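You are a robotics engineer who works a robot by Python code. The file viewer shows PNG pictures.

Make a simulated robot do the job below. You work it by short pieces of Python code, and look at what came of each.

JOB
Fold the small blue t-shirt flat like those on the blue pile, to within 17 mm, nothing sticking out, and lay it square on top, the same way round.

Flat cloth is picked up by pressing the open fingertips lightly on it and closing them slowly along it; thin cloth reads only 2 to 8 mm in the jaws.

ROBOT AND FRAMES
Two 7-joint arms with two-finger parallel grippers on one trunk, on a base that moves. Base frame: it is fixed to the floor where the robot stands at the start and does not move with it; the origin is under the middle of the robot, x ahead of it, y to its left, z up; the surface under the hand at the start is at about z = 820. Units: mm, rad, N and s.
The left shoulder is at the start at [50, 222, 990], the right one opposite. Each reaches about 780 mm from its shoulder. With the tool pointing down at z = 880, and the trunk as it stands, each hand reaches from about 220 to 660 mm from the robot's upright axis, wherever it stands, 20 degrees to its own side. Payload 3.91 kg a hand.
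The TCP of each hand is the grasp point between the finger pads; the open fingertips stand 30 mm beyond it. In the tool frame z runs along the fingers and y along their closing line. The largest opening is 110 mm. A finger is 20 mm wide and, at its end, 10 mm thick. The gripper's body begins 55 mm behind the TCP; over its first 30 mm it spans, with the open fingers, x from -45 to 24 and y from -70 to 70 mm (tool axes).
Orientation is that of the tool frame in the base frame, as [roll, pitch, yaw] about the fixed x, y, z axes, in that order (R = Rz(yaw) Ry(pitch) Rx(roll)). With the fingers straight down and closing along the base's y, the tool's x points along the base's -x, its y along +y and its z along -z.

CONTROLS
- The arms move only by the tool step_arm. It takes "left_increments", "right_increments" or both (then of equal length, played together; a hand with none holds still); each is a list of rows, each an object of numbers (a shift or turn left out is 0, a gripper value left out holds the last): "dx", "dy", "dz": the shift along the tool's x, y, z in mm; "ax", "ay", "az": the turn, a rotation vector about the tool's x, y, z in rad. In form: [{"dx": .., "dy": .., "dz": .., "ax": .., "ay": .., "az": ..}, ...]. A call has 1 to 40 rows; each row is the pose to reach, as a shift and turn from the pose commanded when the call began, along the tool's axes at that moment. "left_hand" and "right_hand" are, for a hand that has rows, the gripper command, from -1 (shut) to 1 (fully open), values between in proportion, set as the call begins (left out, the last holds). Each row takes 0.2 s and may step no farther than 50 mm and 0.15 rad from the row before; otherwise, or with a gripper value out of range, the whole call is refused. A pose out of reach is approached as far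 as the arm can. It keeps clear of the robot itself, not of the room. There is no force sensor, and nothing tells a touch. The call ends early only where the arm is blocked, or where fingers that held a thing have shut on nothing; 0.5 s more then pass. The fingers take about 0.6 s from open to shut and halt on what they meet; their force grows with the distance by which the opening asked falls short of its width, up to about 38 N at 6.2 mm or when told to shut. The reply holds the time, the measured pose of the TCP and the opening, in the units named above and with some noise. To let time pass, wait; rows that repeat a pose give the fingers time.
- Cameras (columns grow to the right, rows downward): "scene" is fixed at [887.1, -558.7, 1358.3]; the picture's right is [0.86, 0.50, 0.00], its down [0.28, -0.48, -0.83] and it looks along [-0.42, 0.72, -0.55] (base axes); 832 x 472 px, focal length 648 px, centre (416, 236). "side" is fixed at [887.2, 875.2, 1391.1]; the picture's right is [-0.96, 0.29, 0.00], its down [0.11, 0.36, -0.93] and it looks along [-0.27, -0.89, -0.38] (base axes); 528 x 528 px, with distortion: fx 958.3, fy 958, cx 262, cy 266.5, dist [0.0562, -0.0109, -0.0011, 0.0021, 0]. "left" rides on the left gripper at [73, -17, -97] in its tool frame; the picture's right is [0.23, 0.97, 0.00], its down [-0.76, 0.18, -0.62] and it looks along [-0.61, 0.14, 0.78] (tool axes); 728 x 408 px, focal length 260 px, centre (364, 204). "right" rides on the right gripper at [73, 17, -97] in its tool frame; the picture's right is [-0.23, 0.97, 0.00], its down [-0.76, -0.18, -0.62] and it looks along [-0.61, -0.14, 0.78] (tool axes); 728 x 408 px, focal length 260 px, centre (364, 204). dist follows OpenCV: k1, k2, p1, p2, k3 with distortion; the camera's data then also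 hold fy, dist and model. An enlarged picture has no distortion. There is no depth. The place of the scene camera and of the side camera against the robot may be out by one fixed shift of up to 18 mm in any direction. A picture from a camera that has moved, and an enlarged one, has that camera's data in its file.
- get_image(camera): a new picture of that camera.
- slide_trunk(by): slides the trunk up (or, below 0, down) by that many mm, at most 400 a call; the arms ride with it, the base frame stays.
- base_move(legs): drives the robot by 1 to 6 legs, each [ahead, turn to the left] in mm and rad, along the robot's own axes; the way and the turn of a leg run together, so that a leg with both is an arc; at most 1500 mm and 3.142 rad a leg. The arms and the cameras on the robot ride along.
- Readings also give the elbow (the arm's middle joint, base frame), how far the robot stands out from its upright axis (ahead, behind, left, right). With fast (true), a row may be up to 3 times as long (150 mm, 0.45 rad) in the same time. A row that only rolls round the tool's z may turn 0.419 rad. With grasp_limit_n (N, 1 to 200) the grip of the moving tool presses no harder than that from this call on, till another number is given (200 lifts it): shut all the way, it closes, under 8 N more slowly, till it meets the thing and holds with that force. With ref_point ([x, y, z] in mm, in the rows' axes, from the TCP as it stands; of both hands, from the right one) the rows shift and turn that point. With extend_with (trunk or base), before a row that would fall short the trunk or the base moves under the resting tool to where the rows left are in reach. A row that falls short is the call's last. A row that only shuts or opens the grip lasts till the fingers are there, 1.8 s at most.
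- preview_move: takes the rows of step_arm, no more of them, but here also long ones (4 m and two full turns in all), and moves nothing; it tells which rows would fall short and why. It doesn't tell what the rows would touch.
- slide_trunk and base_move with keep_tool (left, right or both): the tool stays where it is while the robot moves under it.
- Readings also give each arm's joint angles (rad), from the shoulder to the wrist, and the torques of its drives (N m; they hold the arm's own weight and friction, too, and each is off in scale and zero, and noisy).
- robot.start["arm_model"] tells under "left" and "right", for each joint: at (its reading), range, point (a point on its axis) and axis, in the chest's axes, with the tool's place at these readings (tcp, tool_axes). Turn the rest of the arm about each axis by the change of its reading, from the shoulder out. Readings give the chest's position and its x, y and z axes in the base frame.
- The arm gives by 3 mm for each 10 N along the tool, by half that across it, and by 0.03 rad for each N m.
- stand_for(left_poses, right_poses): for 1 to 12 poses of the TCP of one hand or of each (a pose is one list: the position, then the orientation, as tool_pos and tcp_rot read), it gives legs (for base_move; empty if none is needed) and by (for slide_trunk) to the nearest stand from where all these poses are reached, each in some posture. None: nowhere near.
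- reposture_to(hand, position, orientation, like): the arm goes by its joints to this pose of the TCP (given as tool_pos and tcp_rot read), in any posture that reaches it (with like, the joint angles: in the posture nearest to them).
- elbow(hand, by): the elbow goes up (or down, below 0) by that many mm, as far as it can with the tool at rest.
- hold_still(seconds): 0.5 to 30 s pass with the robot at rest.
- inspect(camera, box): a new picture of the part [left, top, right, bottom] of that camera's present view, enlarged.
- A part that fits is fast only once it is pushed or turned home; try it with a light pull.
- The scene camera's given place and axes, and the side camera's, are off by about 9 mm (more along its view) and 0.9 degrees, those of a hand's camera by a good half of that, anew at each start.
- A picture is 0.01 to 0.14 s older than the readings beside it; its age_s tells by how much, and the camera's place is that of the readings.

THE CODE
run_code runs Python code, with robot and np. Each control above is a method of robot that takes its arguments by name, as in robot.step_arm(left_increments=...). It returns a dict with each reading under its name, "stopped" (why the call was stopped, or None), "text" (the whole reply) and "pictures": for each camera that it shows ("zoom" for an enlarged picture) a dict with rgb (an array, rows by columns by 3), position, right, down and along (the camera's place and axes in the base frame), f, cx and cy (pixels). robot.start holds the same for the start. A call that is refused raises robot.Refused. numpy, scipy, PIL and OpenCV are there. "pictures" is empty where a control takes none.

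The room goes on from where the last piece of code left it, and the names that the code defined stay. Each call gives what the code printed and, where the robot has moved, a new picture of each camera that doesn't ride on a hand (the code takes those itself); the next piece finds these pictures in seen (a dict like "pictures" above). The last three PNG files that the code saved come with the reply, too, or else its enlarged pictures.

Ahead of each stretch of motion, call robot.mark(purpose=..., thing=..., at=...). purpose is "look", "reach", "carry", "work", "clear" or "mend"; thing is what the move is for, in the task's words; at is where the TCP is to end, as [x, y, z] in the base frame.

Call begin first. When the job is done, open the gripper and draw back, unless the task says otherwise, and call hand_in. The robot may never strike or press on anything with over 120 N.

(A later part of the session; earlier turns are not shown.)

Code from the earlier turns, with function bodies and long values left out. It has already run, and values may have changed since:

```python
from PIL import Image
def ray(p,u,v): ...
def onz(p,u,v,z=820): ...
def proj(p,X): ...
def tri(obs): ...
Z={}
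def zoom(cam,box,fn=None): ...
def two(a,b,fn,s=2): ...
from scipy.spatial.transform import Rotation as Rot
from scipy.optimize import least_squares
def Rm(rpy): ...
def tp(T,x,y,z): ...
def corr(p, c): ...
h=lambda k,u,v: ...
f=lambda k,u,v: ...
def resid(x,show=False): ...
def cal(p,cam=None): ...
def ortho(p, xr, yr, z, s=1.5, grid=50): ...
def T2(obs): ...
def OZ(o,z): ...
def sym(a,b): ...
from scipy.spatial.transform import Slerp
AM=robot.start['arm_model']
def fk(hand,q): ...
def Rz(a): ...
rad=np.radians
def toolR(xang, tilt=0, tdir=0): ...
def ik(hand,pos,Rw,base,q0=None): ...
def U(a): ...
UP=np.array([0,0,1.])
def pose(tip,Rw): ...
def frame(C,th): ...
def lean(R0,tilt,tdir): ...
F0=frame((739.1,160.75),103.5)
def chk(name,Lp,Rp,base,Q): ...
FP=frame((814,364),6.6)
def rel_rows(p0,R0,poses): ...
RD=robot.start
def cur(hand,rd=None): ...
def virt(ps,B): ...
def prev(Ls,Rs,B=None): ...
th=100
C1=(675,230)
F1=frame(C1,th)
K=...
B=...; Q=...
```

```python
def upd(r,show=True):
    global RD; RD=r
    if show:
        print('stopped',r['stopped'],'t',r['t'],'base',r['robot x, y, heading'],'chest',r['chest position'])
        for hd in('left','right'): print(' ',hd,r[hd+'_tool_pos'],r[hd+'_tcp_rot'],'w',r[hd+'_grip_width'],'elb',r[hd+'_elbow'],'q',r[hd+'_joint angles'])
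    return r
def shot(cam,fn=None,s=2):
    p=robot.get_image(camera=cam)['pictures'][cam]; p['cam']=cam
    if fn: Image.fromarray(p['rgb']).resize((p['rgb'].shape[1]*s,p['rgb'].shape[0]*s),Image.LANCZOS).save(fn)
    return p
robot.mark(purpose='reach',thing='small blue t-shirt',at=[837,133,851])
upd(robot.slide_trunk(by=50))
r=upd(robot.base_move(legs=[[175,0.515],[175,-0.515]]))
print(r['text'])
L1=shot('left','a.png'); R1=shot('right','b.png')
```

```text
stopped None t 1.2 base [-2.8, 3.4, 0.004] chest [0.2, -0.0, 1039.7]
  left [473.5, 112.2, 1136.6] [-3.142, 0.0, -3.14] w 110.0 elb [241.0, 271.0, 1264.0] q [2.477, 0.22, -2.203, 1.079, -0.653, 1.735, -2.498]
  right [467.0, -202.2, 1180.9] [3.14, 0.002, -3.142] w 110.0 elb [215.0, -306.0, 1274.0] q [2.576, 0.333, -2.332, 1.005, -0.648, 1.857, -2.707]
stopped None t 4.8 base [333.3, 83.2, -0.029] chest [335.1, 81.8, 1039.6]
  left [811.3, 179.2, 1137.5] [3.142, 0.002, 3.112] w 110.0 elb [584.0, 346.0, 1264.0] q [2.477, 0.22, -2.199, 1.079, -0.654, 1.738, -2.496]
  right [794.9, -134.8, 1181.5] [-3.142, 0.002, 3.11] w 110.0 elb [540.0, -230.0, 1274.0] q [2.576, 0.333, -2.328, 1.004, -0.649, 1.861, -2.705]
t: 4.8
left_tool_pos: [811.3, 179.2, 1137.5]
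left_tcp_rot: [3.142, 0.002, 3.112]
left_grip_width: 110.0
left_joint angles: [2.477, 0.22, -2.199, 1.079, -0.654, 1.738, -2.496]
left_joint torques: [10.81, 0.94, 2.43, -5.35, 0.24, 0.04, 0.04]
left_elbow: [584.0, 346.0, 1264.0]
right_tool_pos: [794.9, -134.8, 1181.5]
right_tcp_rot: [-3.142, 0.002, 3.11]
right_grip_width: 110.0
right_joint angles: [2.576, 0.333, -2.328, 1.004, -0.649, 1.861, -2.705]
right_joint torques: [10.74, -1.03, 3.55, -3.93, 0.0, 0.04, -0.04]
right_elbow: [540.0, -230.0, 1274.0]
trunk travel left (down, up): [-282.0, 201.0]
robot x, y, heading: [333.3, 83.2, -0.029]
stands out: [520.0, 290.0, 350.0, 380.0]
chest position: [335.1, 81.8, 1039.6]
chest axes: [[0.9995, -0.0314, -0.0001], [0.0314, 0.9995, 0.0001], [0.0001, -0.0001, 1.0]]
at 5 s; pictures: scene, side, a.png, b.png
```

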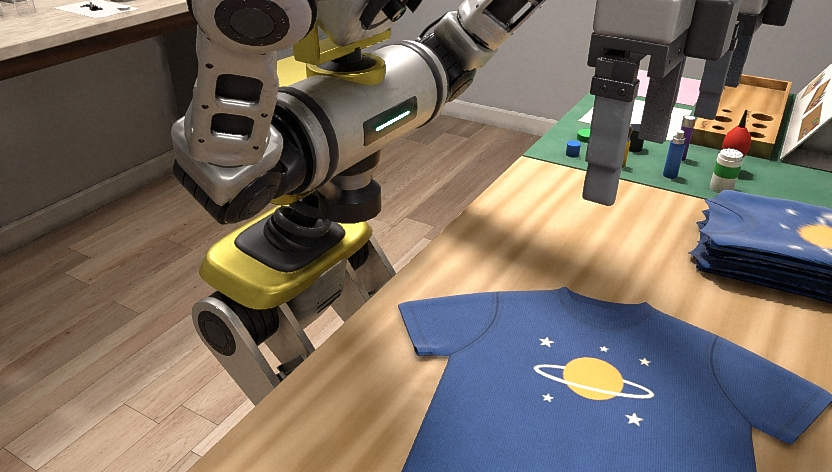

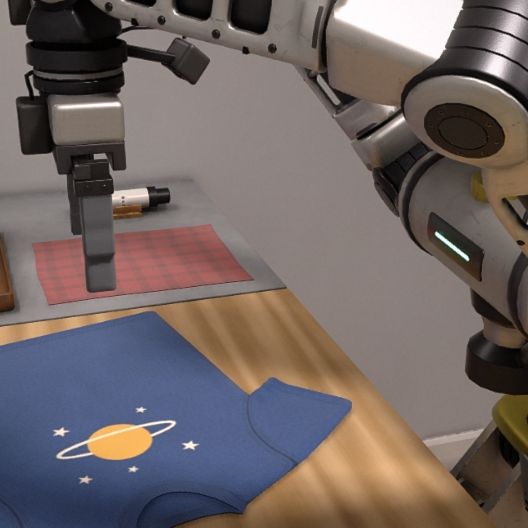

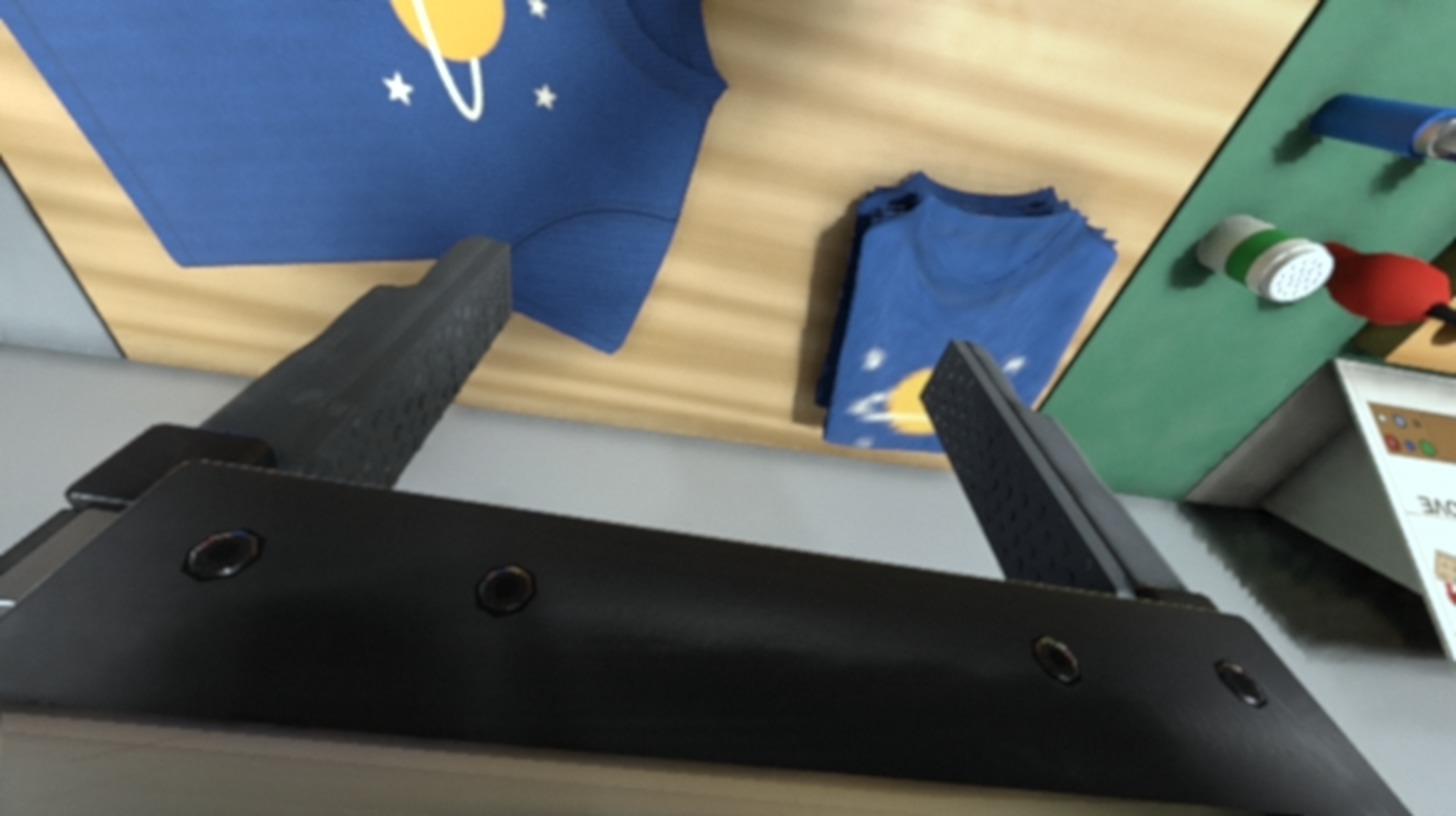

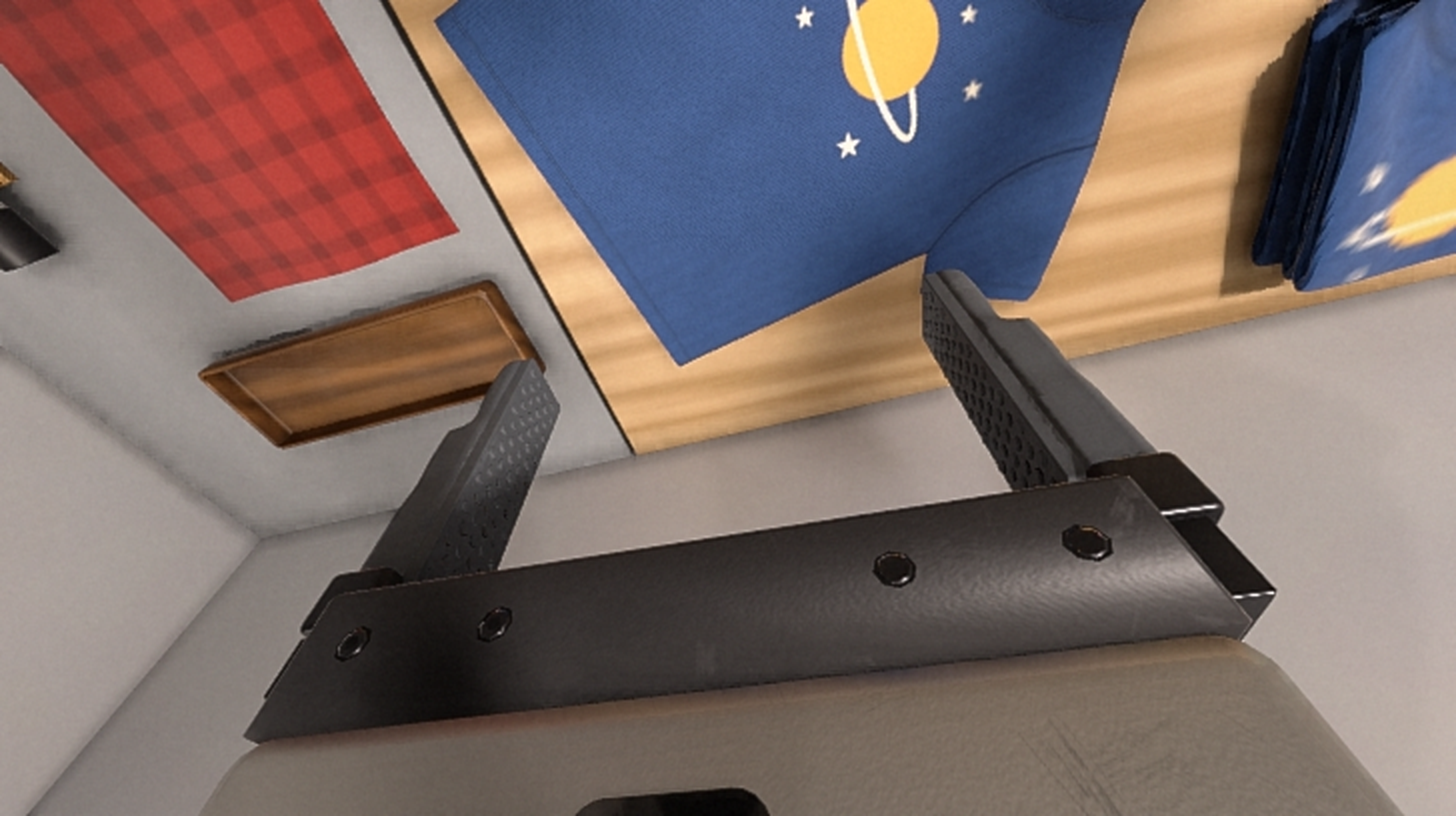

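```python
Z['Lp']=zoom('left',[395,70,570,240]); Image.fromarray(Z['Lp']['rgb']).resize((1456,816),Image.LANCZOS).save('z1.png')
ortho(Z['Lp'],(780,1070),(240,520),878,3.5,grid=20).save('o1.png')
ortho(R1,(640,1120),(-380,240),823,2).save('o2.png')
print('check L',OZ((L1,398/2,88/2),825),OZ((L1,545/2,97/2),825),OZ((L1,728/2,88/2),823),'hemF',OZ((L1,183/2,266/2),822))
print('check R',OZ((R1,848/2,146/2),825),OZ((R1,973/2,90/2),825),OZ((R1,805/2,17/2),825),'hemF',OZ((R1,682/2,366/2),822),'hemN',OZ((R1,435/2,20/2),822))
```

```text
check L [835.92 -40.83 825.  ] [822.27  54.28 825.  ] [793.8  172.57 823.  ] hemF [1002.4  -238.83  822.  ]
check R [836.54 -42.83 825.  ] [822.38  52.76 825.  ] [746.23 -62.17 825.  ] hemF [1004.47 -236.83  822.  ] hemN [ 681.14 -312.96  822.  ]
at 5 s; pictures: z1.png, o1.png, o2.png
```

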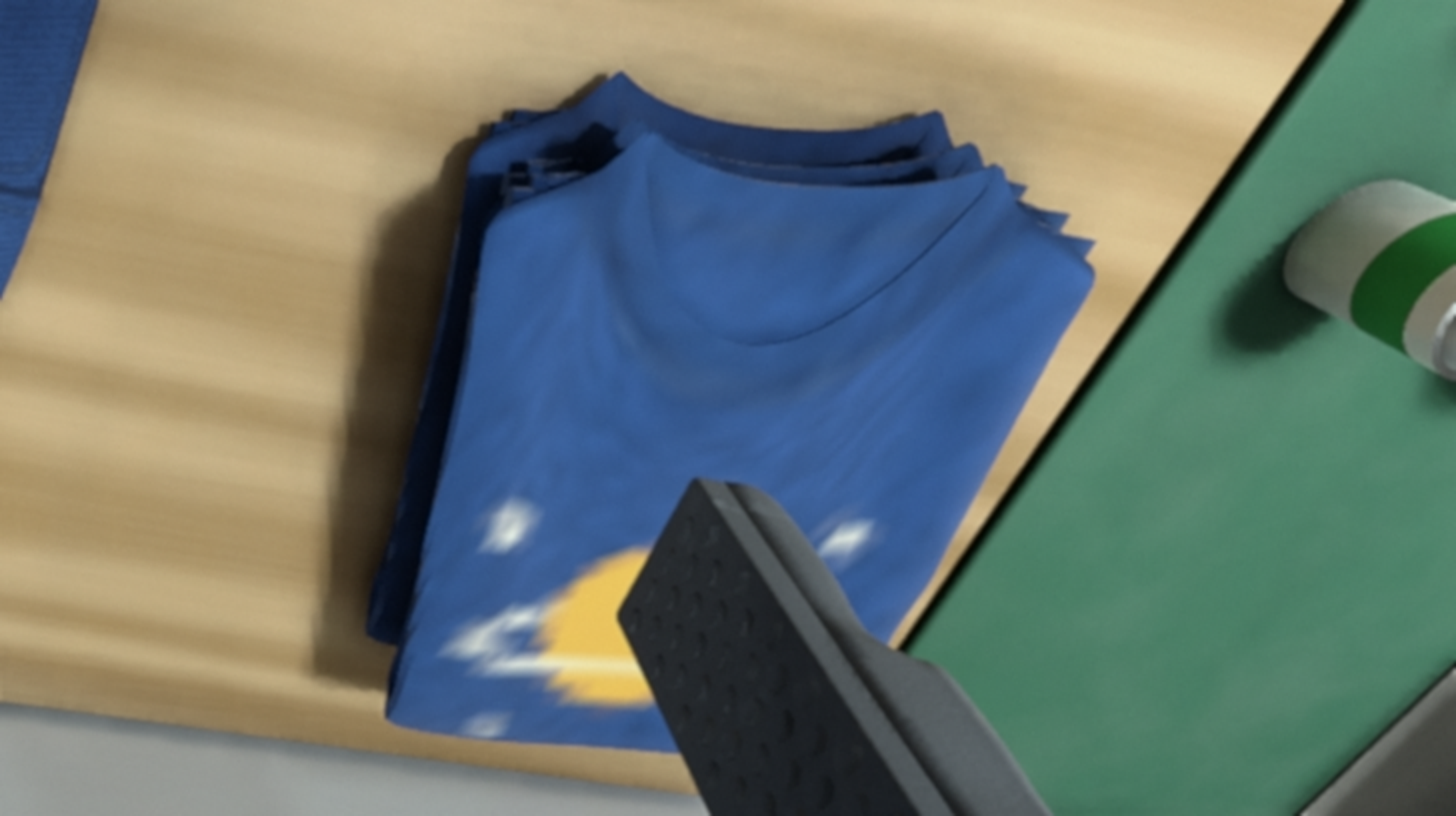

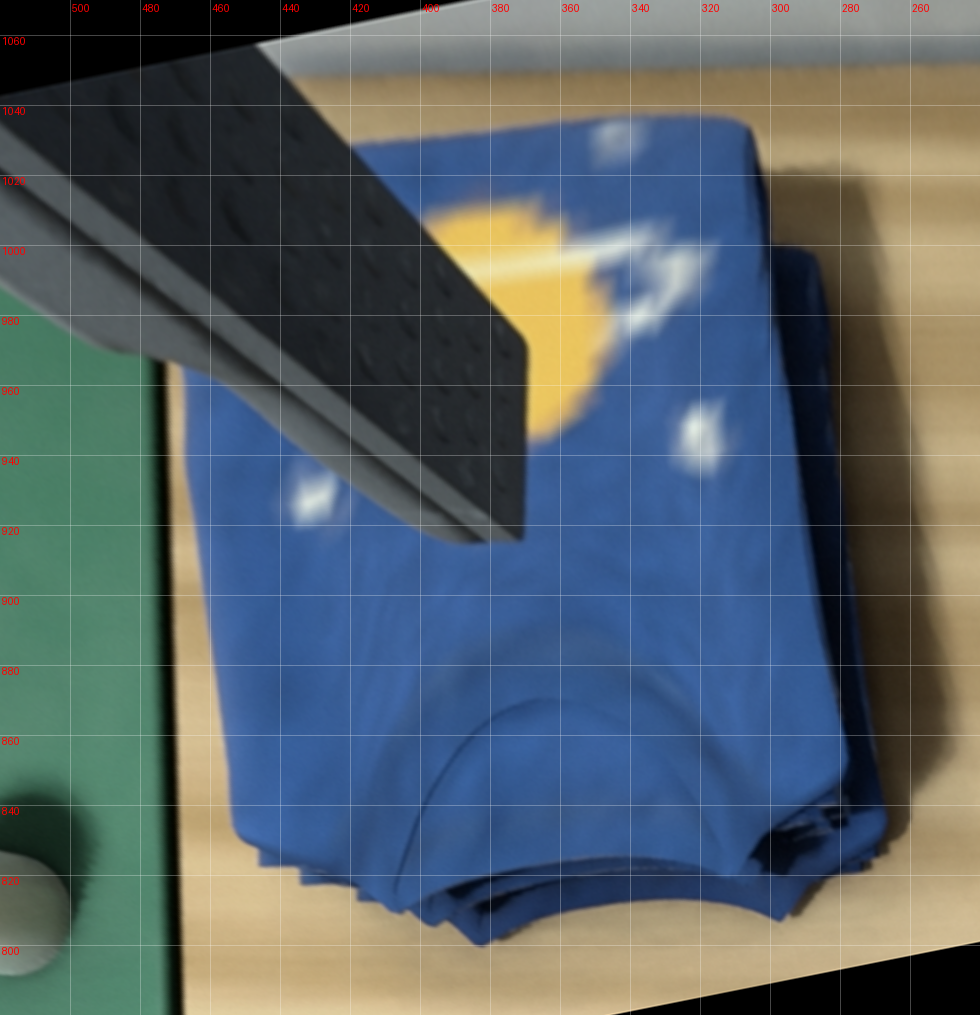

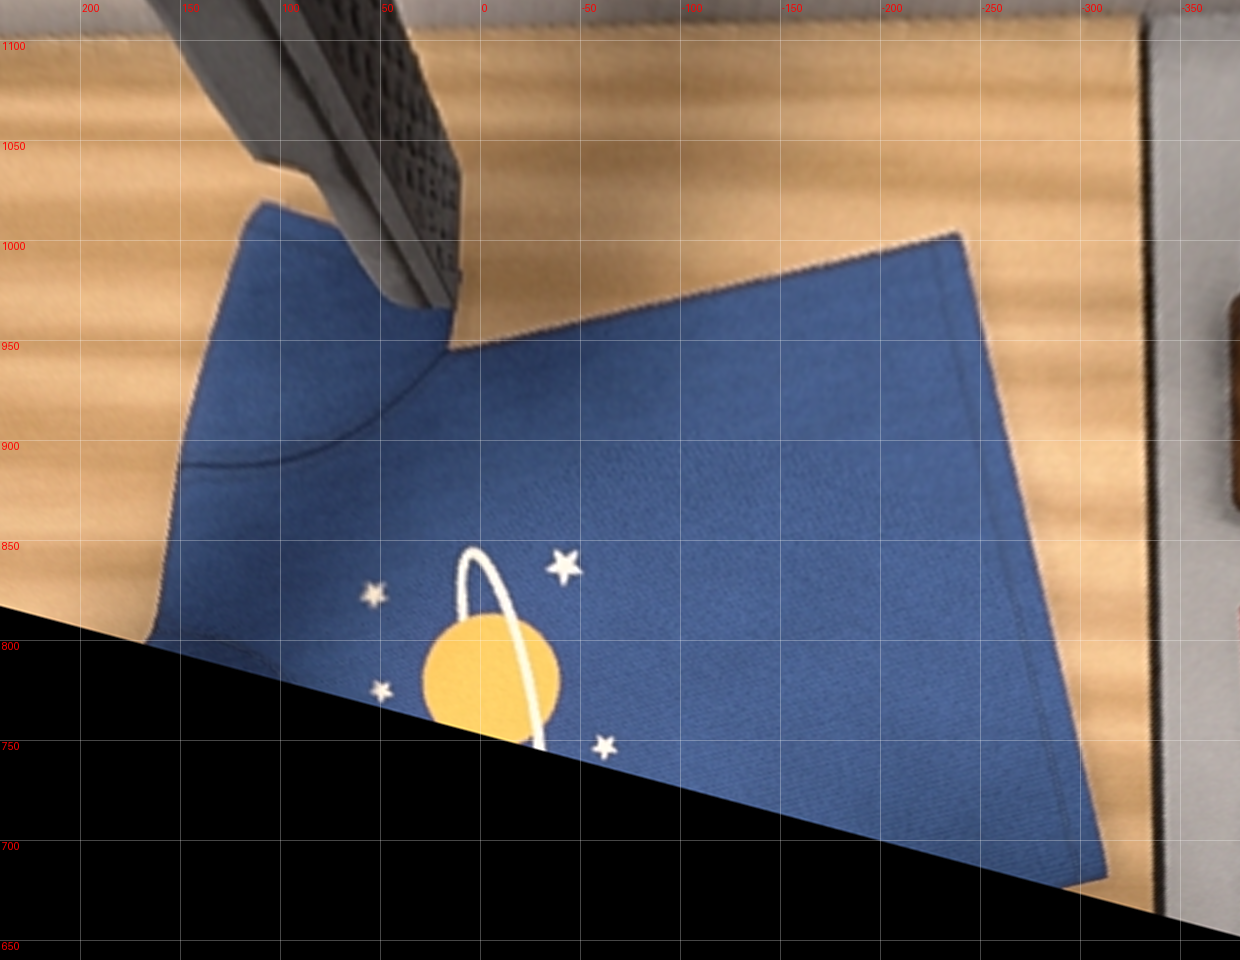

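```python
from scipy.interpolate import PchipInterpolator
CMD={hd:cur(hd) for hd in('left','right')}
def resync():
    for hd in('left','right'): CMD[hd]=cur(hd)
def path(W,step=35,astep=0.13,ease=True,n=None):
    # W: hand -> list of (pos,R) waypoints (equal counts); smooth joint timing
    hs=list(W); full={hd:[CMD[hd]]+list(W[hd]) for hd in hs}; m=len(full[hs[0]])
    cost=[max(max(np.linalg.norm(full[hd][i+1][0]-full[hd][i][0])/step,Rot.from_matrix(full[hd][i][1].T@full[hd][i+1][1]).magnitude()/astep) for hd in hs)+1e-6 for i in range(m-1)]
    s=np.r_[0,np.cumsum(cost)]
    if n is None: n=int(np.ceil(s[-1]+(1.5 if ease else 0)))
    n=max(n,1)
    if ease and n>=4:
        w=np.ones(n); w[0]=0.5; w[-1]=0.35; w[-2]=0.75
    else: w=np.ones(n)
    t=np.minimum(np.cumsum(w)/w.sum()*s[-1],s[-1]); out={}
    for hd in hs:
        Pp=np.array([p for p,_ in full[hd]]); ip=PchipInterpolator(s,Pp,axis=0) if m>2 else (lambda t:Pp[0]+np.outer(t/s[-1],Pp[1]-Pp[0]))
        sl=Slerp(s,Rot.from_matrix([Rw for _,Rw in full[hd]]))
        out[hd]=list(zip(ip(t),sl(t).as_matrix()))
    return out
def pv(T):
    return robot.preview_move(**{hd+'_increments':rel_rows(*CMD[hd],T[hd]) for hd in T})['text']
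def g(w): return float(np.clip(2*w/110-1,-1,1))
def run(T,grip=None,show=True,**kw):
    a={hd+'_increments':rel_rows(*CMD[hd],T[hd]) for hd in T}
    if grip:
        for hd,w in grip.items(): a[hd+'_hand']=g(w)
    r=robot.step_arm(**a,**kw); upd(r,show)
    for hd in T:
        CMD[hd]=T[hd][-1]
        if show: print('  err',hd,cur(hd)[0]-CMD[hd][0],Rot.from_matrix(cur(hd)[1]@CMD[hd][1].T).as_rotvec()*1000,'tq',r[hd+'_joint torques'])
    if r['stopped']: print('STOPPED',r['text'])
    return r
F0=frame((739.6,160.6),103.3)
gl=lambda z:pose(F0(90,-49,z),toolR(283.3)); gr=lambda z:pose(F0(90,-430,z),toolR(103.3))
T=path({'left':[gl(900),gl(845)],'right':[gr(900),gr(845)]},step=40,astep=0.135)
print(len(T['left']),pv(T))
```

```text
17 every row is in reach
at 5 s; pictures: scene, side
```

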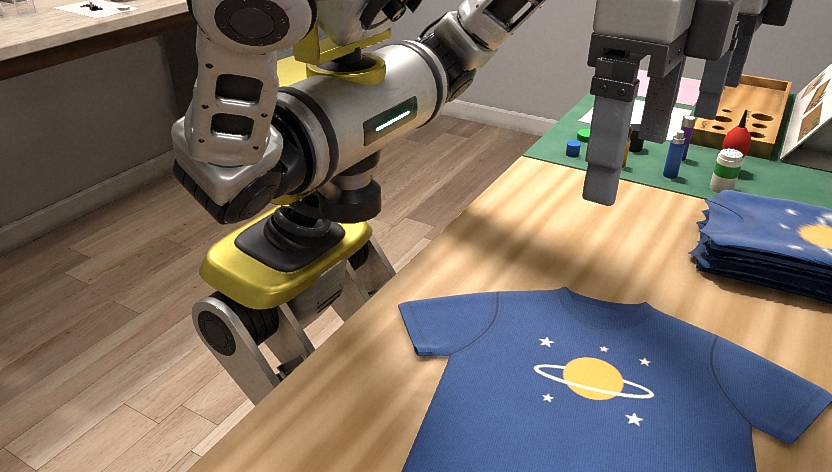

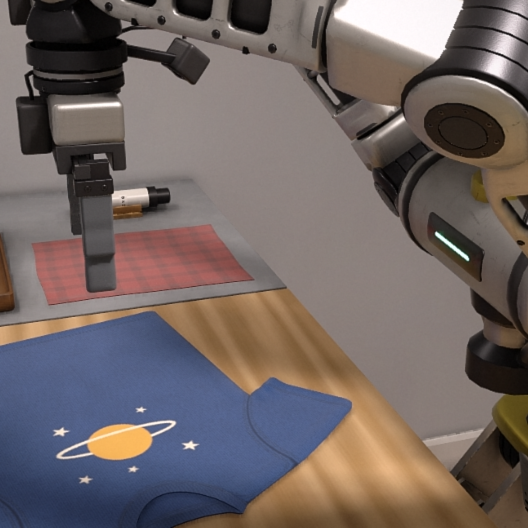

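```python
robot.mark(purpose='reach',thing='small blue t-shirt',at=[float(x) for x in gl(821)[0]])
r=run(T,grip={'left':56,'right':56})
L2=shot('left','a.png'); R2=shot('right','b.png')
```

```text
stopped None t 8.6 base [333.6, 83.2, -0.029] chest [335.4, 81.8, 1040.3]
  left [838.7, 133.6, 874.9] [3.14, 0.002, -1.34] w 55.4 elb [664.0, 344.0, 1157.0] q [2.016, 0.223, -2.187, 1.375, -1.007, 1.211, -0.401]
  right [926.2, -237.2, 875.0] [-3.138, -0.002, 1.799] w 55.8 elb [642.0, -269.0, 1098.0] q [1.826, 0.466, -2.155, 0.777, -1.073, 1.424, -1.627]
  err left [ 0.24 -0.02 -0.1 ] [ 1.58  2.01 -1.33] tq [12.2, 1.63, 3.68, -3.54, 0.09, 0.08, 0.12]
  err right [ 0.09 -0.04  0.  ] [ 1.13  3.95 -3.92] tq [14.93, -0.63, 4.13, -2.47, 0.0, -0.02, -0.06]
at 9 s; pictures: scene, side, a.png, b.png
```

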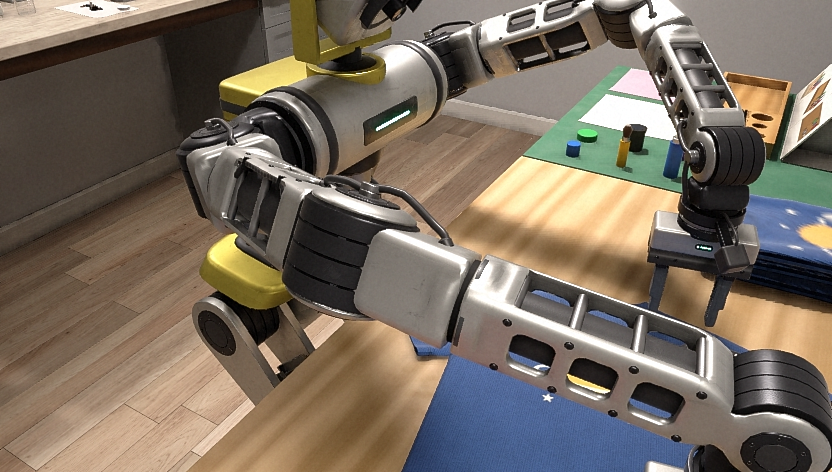

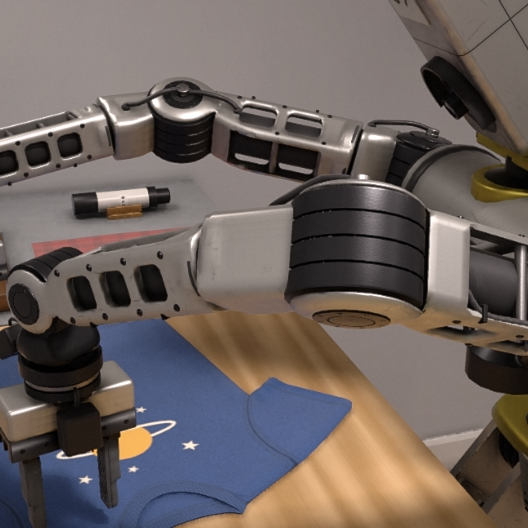

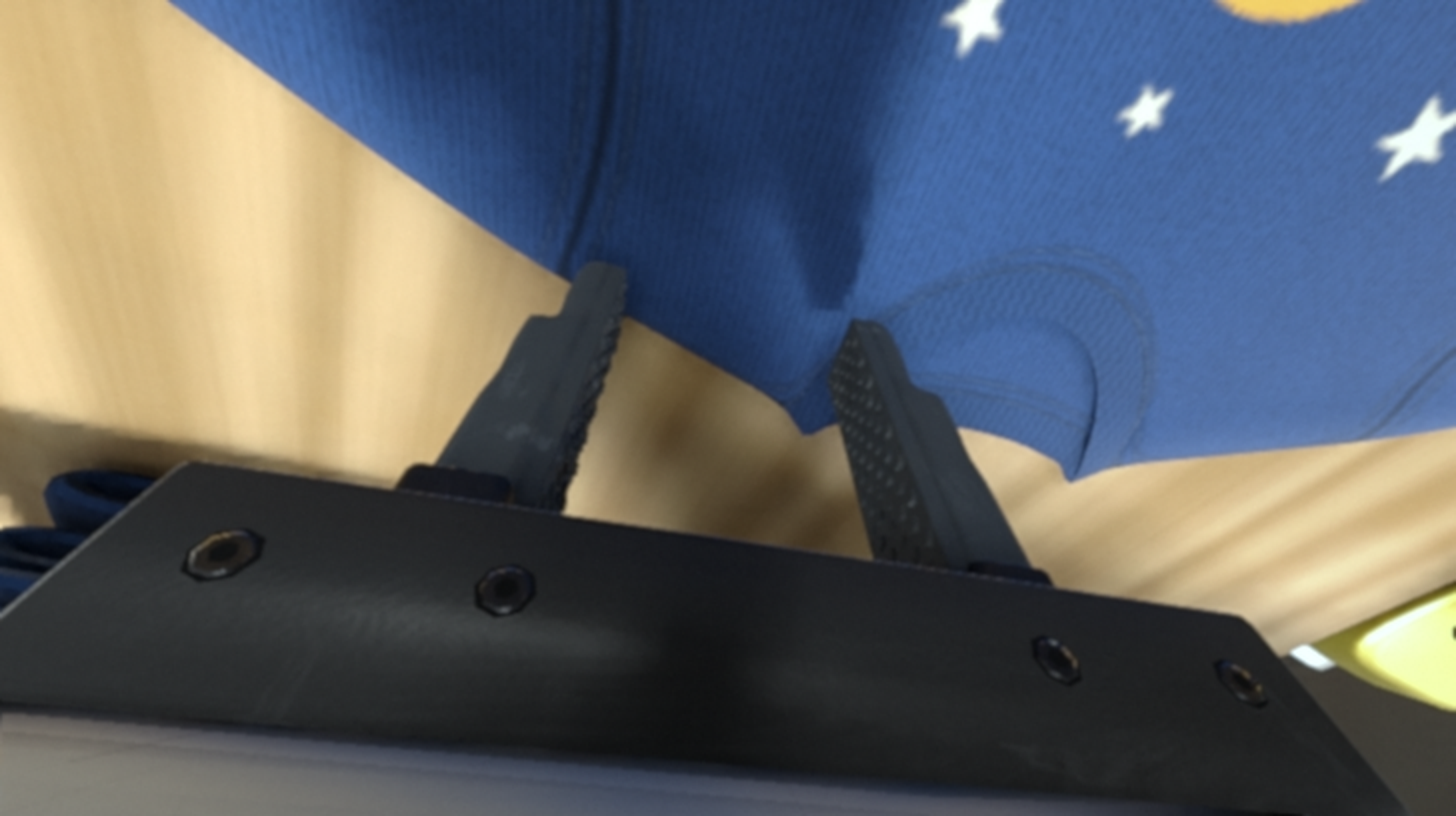

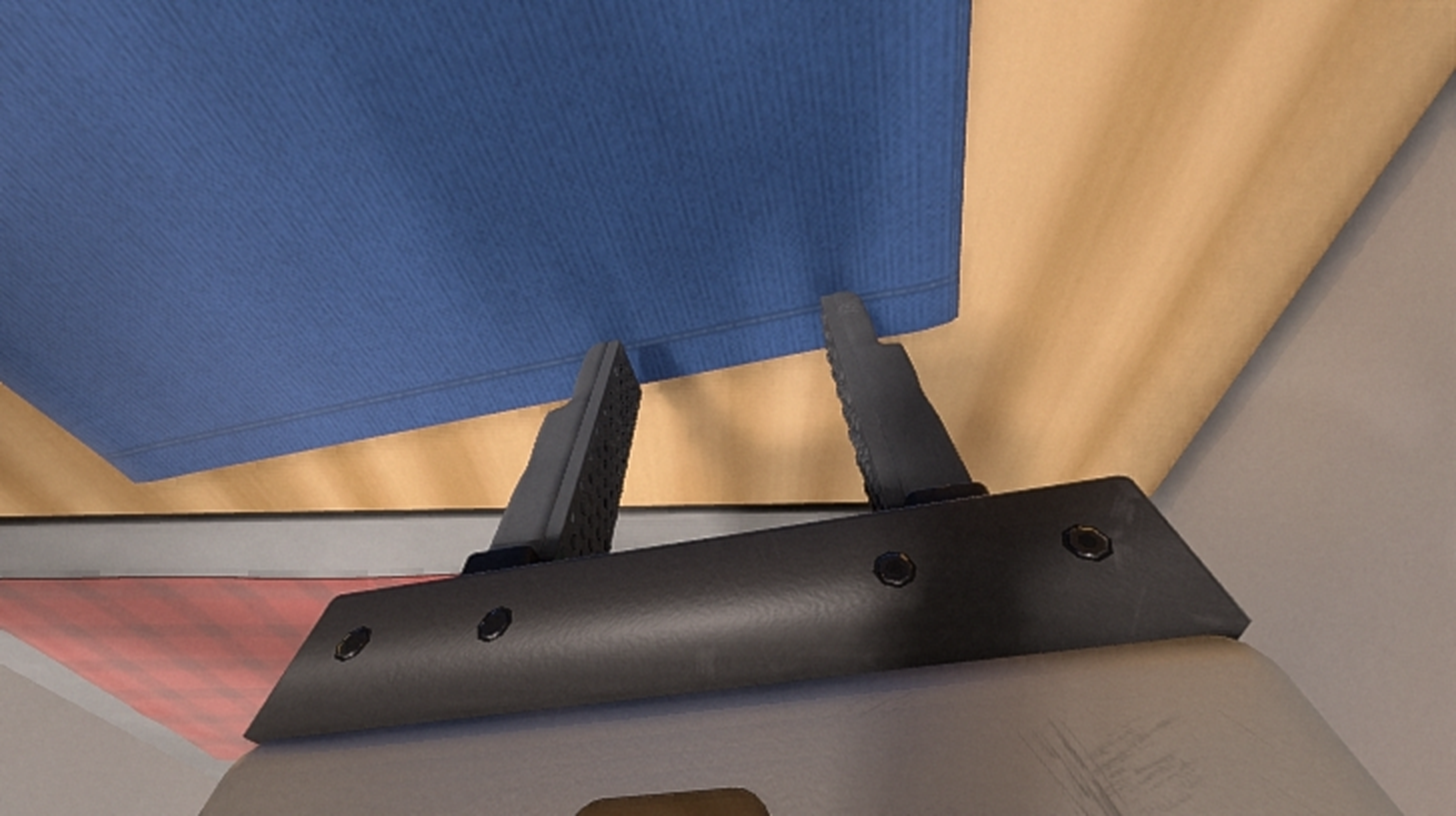

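```python
print('L',OZ((L2,973/2,20/2),824.8),OZ((L2,1145/2,112/2),824.8),OZ((L2,1422/2,135/2),824.5),OZ((L2,806/2,436/2),823),OZ((L2,1073/2,482/2),823))
print(T2([(L2,1145/2,112/2),f('ss',412.5,245.5),f('d3',223.5,372.5),(R1,969/2,14/2)]))
print('R',OZ((R2,957/2,317/2),823),OZ((R2,133/2,483/2),823))
print(T2([(R2,957/2,317/2),(R1,682/2,366/2)]),T2([(R2,133/2,483/2),(R1,435/2,20/2)]))
print('table edge',OZ((R2,300/2,515/2),820),OZ((R2,800/2,504/2),820))
T=path({'left':[gl(821.5)],'right':[gr(821.5)]},step=9)
r=run(T)
L3=zoom('left',[220,100,520,290],'a.png'); R3=zoom('right',[220,100,520,290],'b.png')
```

```text
L [822.    55.59 824.8 ] [774.78  51.27 824.8 ] [712.16  25.86 824.5 ] [791.42 171.91 823.  ] [688.42 146.89 823.  ]
(array([773.69,  50.07, 824.27]), [array([ 3.2, -1.7]), array([0.8, 0.8]), array([-0.6,  1.3]), array([ 0.8, -0.7])])
R [1000.65 -240.09  823.  ] [ 682.32 -315.48  823.  ]
(array([ 993.77, -232.25,  838.  ]), [array([0.9, 0.6]), array([ 0. , -0.3])]) (array([ 681.64, -314.31,  822.38]), [array([-1.2, -1.5]), array([-0.7,  0.8])])
table edge [ 736.5  -339.57  820.  ] [ 958.35 -333.68  820.  ]
stopped None t 9.9 base [333.6, 83.2, -0.029] chest [335.1, 82.0, 1040.4]
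  left [838.5, 133.6, 852.6] [3.14, 0.0, -1.342] w 55.4 elb [669.0, 342.0, 1146.0] q [1.976, 0.218, -2.203, 1.377, -1.035, 1.171, -0.391]
  right [926.1, -237.2, 852.9] [3.142, -0.002, 1.799] w 55.8 elb [643.0, -270.0, 1088.0] q [1.785, 0.471, -2.155, 0.784, -1.084, 1.382, -1.621]
  err left [ 0.04 -0.02  1.1 ] [-0.36  1.55 -3.33] tq [11.83, 0.68, 2.94, -2.53, 0.22, 0.01, 0.1]
  err right [-0.01 -0.04  1.4 ] [ 1.85  0.85 -3.92] tq [13.82, -0.56, 3.61, -1.95, 0.03, 0.01, -0.04]
at 10 s; pictures: scene, side, a.png, b.png
```

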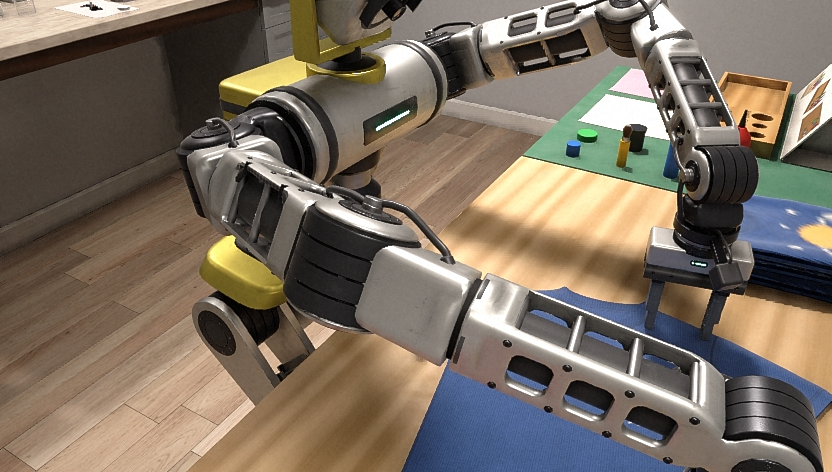

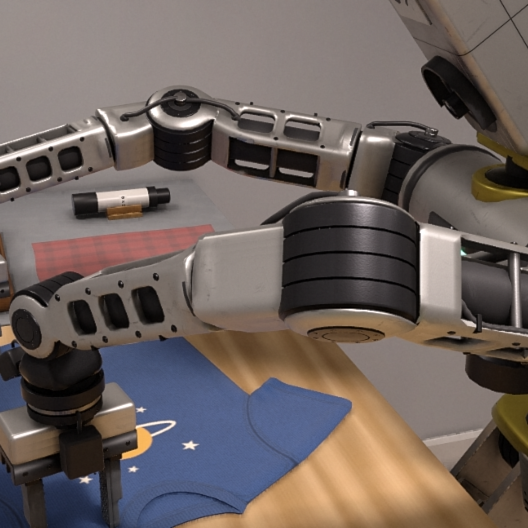

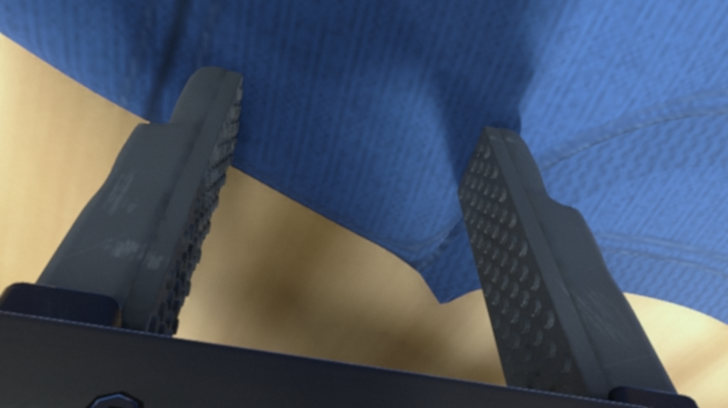

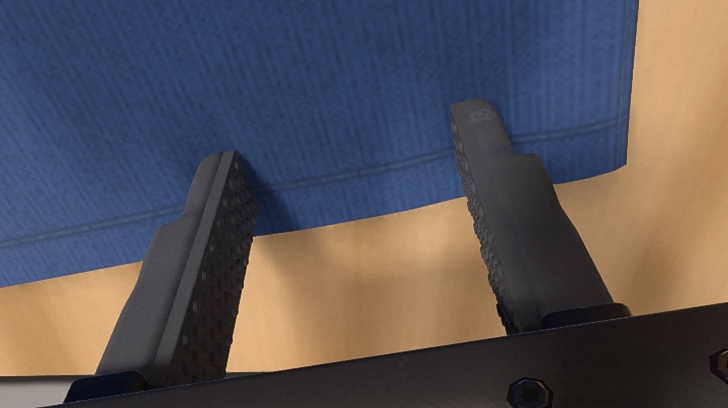

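```python
def hold(n=1,hs=('left','right')): return {hd:[CMD[hd]]*n for hd in hs}
robot.mark(purpose='work',thing='small blue t-shirt',at=[float(x) for x in gl(821)[0]])
r=run(hold(1),grip={'left':0,'right':0},grasp_limit_n=7)
L3=zoom('left',[200,60,540,290],'a.png'); R3=zoom('right',[200,60,540,290],'b.png')
```

```text
stopped None t 13.7 base [333.6, 83.2, -0.029] chest [335.1, 82.0, 1040.2]
  left [837.9, 133.8, 852.7] [3.138, -0.002, -1.344] w 4.7 elb [669.0, 344.0, 1145.0] q [1.976, 0.222, -2.199, 1.382, -1.035, 1.169, -0.393]
  right [925.9, -236.8, 853.0] [3.142, 0.0, 1.799] w 5.5 elb [643.0, -271.0, 1088.0] q [1.787, 0.473, -2.152, 0.791, -1.087, 1.381, -1.618]
  err left [-0.56  0.18  1.2 ] [-2.76  3.04 -5.34] tq [11.66, 1.07, 2.78, -3.0, 0.19, 0.11, 0.08]
  err right [-0.21  0.36  1.5 ] [-0.09  0.4  -3.93] tq [13.74, -0.33, 3.61, -2.18, 0.04, 0.13, -0.09]
at 14 s; pictures: scene, side, a.png, b.png
```

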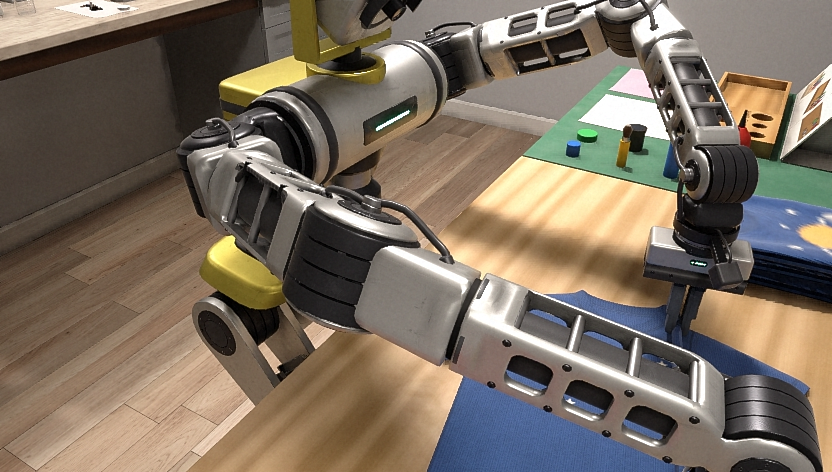

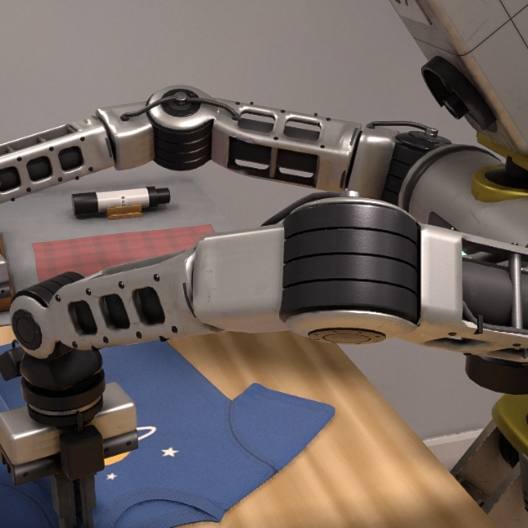

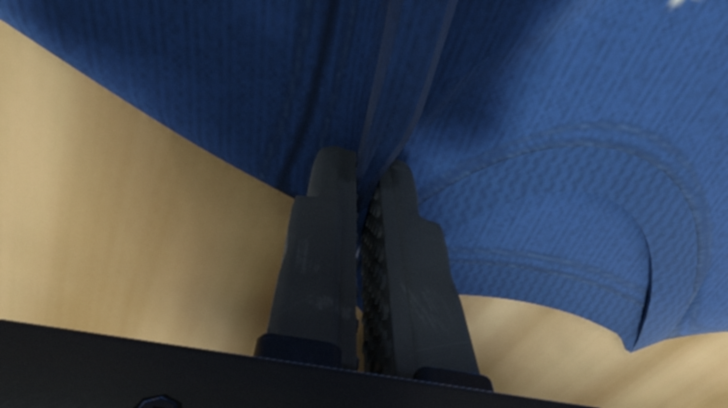

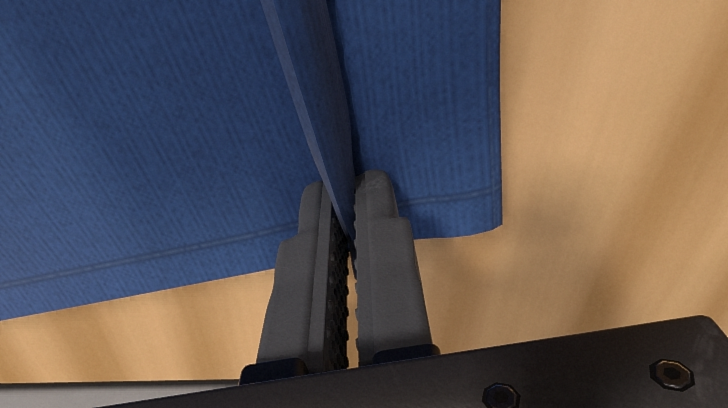

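```python
th=100; C1=(675,230); F1=frame(C1,th)
def both1(u,z,t,F=None,a=None):
    F=F or F1; a=th if a is None else a
    return pose(F(u,-49,z),toolR(a+180,t,a-90)),pose(F(u,-430,z),toolR(a,t,a-90))
Fm=frame((722,180),102.4)
W=[both1(92,860,4,F0,103.3),both1(135,980,22,Fm,102.4),both1(280,1158,52)]
T=path({'left':[w[0] for w in W],'right':[w[1] for w in W]},step=30)
print(len(T['left']),pv(T)); print([round(np.linalg.norm((a[0]+30*a[1][:,2])-(b[0]+30*b[1][:,2])),1) for a,b in zip(T['left'],T['right'])])
if 'every row' in pv(T):
    robot.mark(purpose='work',thing='small blue t-shirt',at=[float(x) for x in W[-1][0][0]])
    r=run(T,grip={'left':0,'right':0},grasp_limit_n=25)
    L4=shot('left','a.png',1); R4=shot('right','b.png',1)
```

```text
14 every row is in reach
[np.float64(381.0), np.float64(381.0), np.float64(381.0), np.float64(381.0), np.float64(381.0), np.float64(381.0), np.float64(381.0), np.float64(380.9), np.float64(380.9), np.float64(380.9), np.float64(380.9), np.float64(381.0), np.float64(381.0), np.float64(381.0)]
stopped None t 17.0 base [333.6, 83.2, -0.029] chest [335.5, 81.9, 1040.3]
  left [936.7, 226.3, 1176.6] [-2.232, -0.002, -1.398] w 3.9 elb [574.0, 391.0, 1259.0] q [2.496, 0.377, -2.168, 1.356, -1.51, 1.136, -0.468]
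  right [1001.8, -148.6, 1176.5] [2.236, -0.003, 1.742] w 4.3 elb [596.0, -266.0, 1202.0] q [2.231, 0.464, -1.963, 0.941, -1.274, 0.976, -1.302]
  err left [0.73 0.04 0.13] [-1.62 -2.34 -1.73] tq [10.97, -1.61, 2.99, -5.86, -0.3, -0.17, 0.07]
  err right [-0.33  0.35  0.03] [ 2.61  2.47 -3.33] tq [13.78, -0.74, 5.17, -2.63, -0.29, -0.88, 0.02]
at 18 s; pictures: scene, side, a.png, b.png
```

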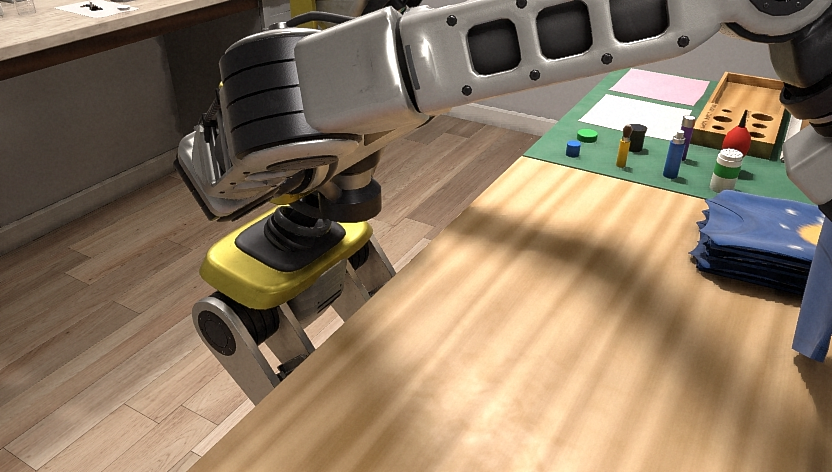

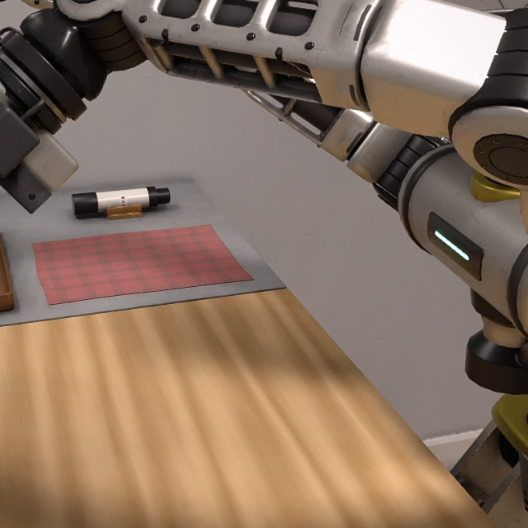

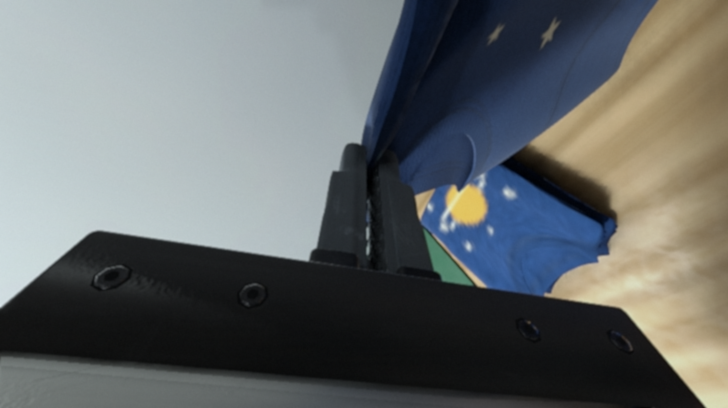

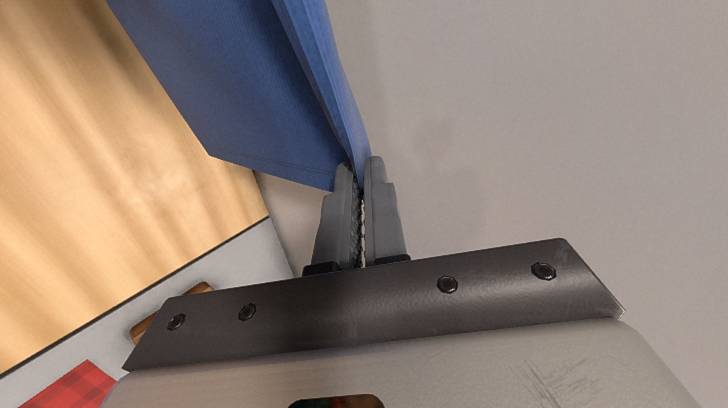

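```python
Z['t']=zoom('scene',[700,200,832,420],'a.png')
print([np.round(OZ((seen['scene']|{'cam':'scene'},818,361),z)) for z in (820,830,840,850)])
W=[both1(232,1133,48),both1(100,1003,32),both1(-20,885,18),both1(-72,834,12)]
T=path({'left':[w[0] for w in W],'right':[w[1] for w in W]},step=24)
print(len(T['left']),pv(T))
```

```text
[array([998., 173., 820.]), array([996., 159., 830.]), array([994., 145., 840.]), array([992., 132., 850.])]
21 every row is in reach
at 19 s; pictures: scene, side, a.png
```

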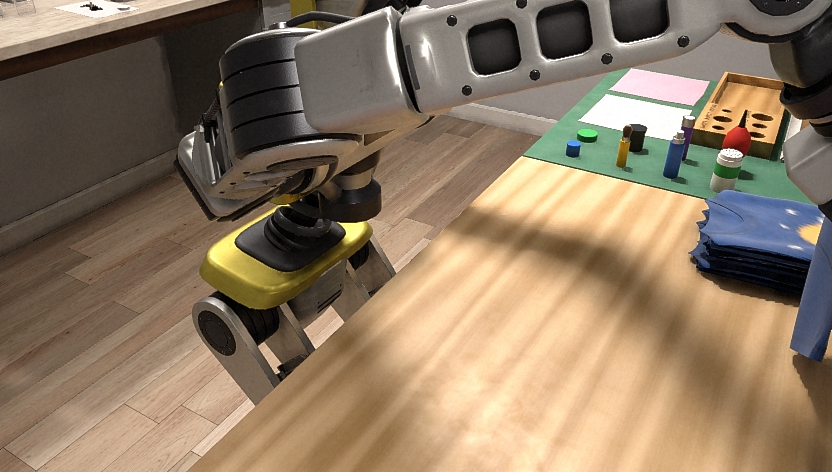

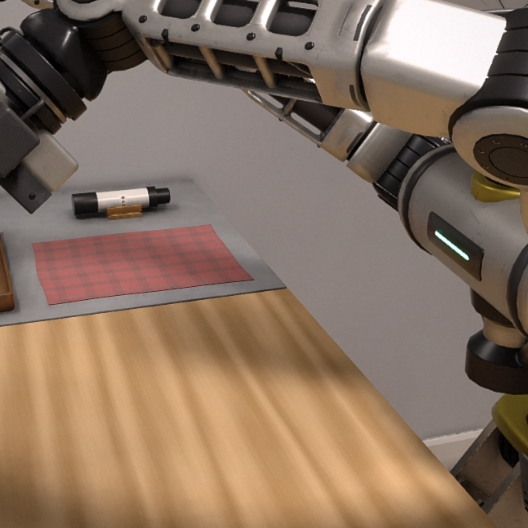

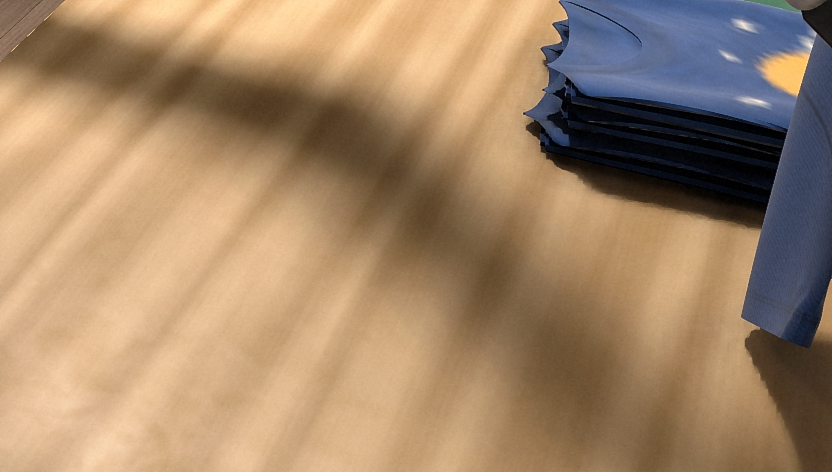

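```python
robot.mark(purpose='work',thing='small blue t-shirt',at=[float(x) for x in W[-1][0][0]])
r=run(T)
L5=shot('left','a.png',1); R5=shot('right','b.png',1)
S5=shot('scene'); ortho(S5,(480,1060),(-320,330),823,1.6).save('o1.png')
```

```text
stopped None t 24.1 base [333.6, 83.2, -0.029] chest [335.4, 82.0, 1039.2]
  left [606.1, 168.5, 863.6] [-2.932, -0.003, -1.398] w 3.9 elb [612.0, 389.0, 1222.0] q [2.311, 0.377, -2.142, 2.494, -1.504, 1.009, 0.578]
  right [672.6, -206.8, 863.7] [2.934, 0.0, 1.744] w 4.3 elb [445.0, -429.9, 1077.0] q [2.168, 1.34, -2.171, 2.339, -1.635, 1.319, -0.796]
  err left [-0.36  0.34  0.26] [-2.93 -0.67 -1.74] tq [6.84, 0.85, 2.01, -2.3, 0.23, 0.07, 0.05]
  err right [-0.02  0.25  0.36] [-0.32  1.82 -1.33] tq [6.42, -4.26, 5.74, -0.88, -0.03, 0.08, -0.03]
at 24 s; pictures: scene, side, a.png, b.png, o1.png
```

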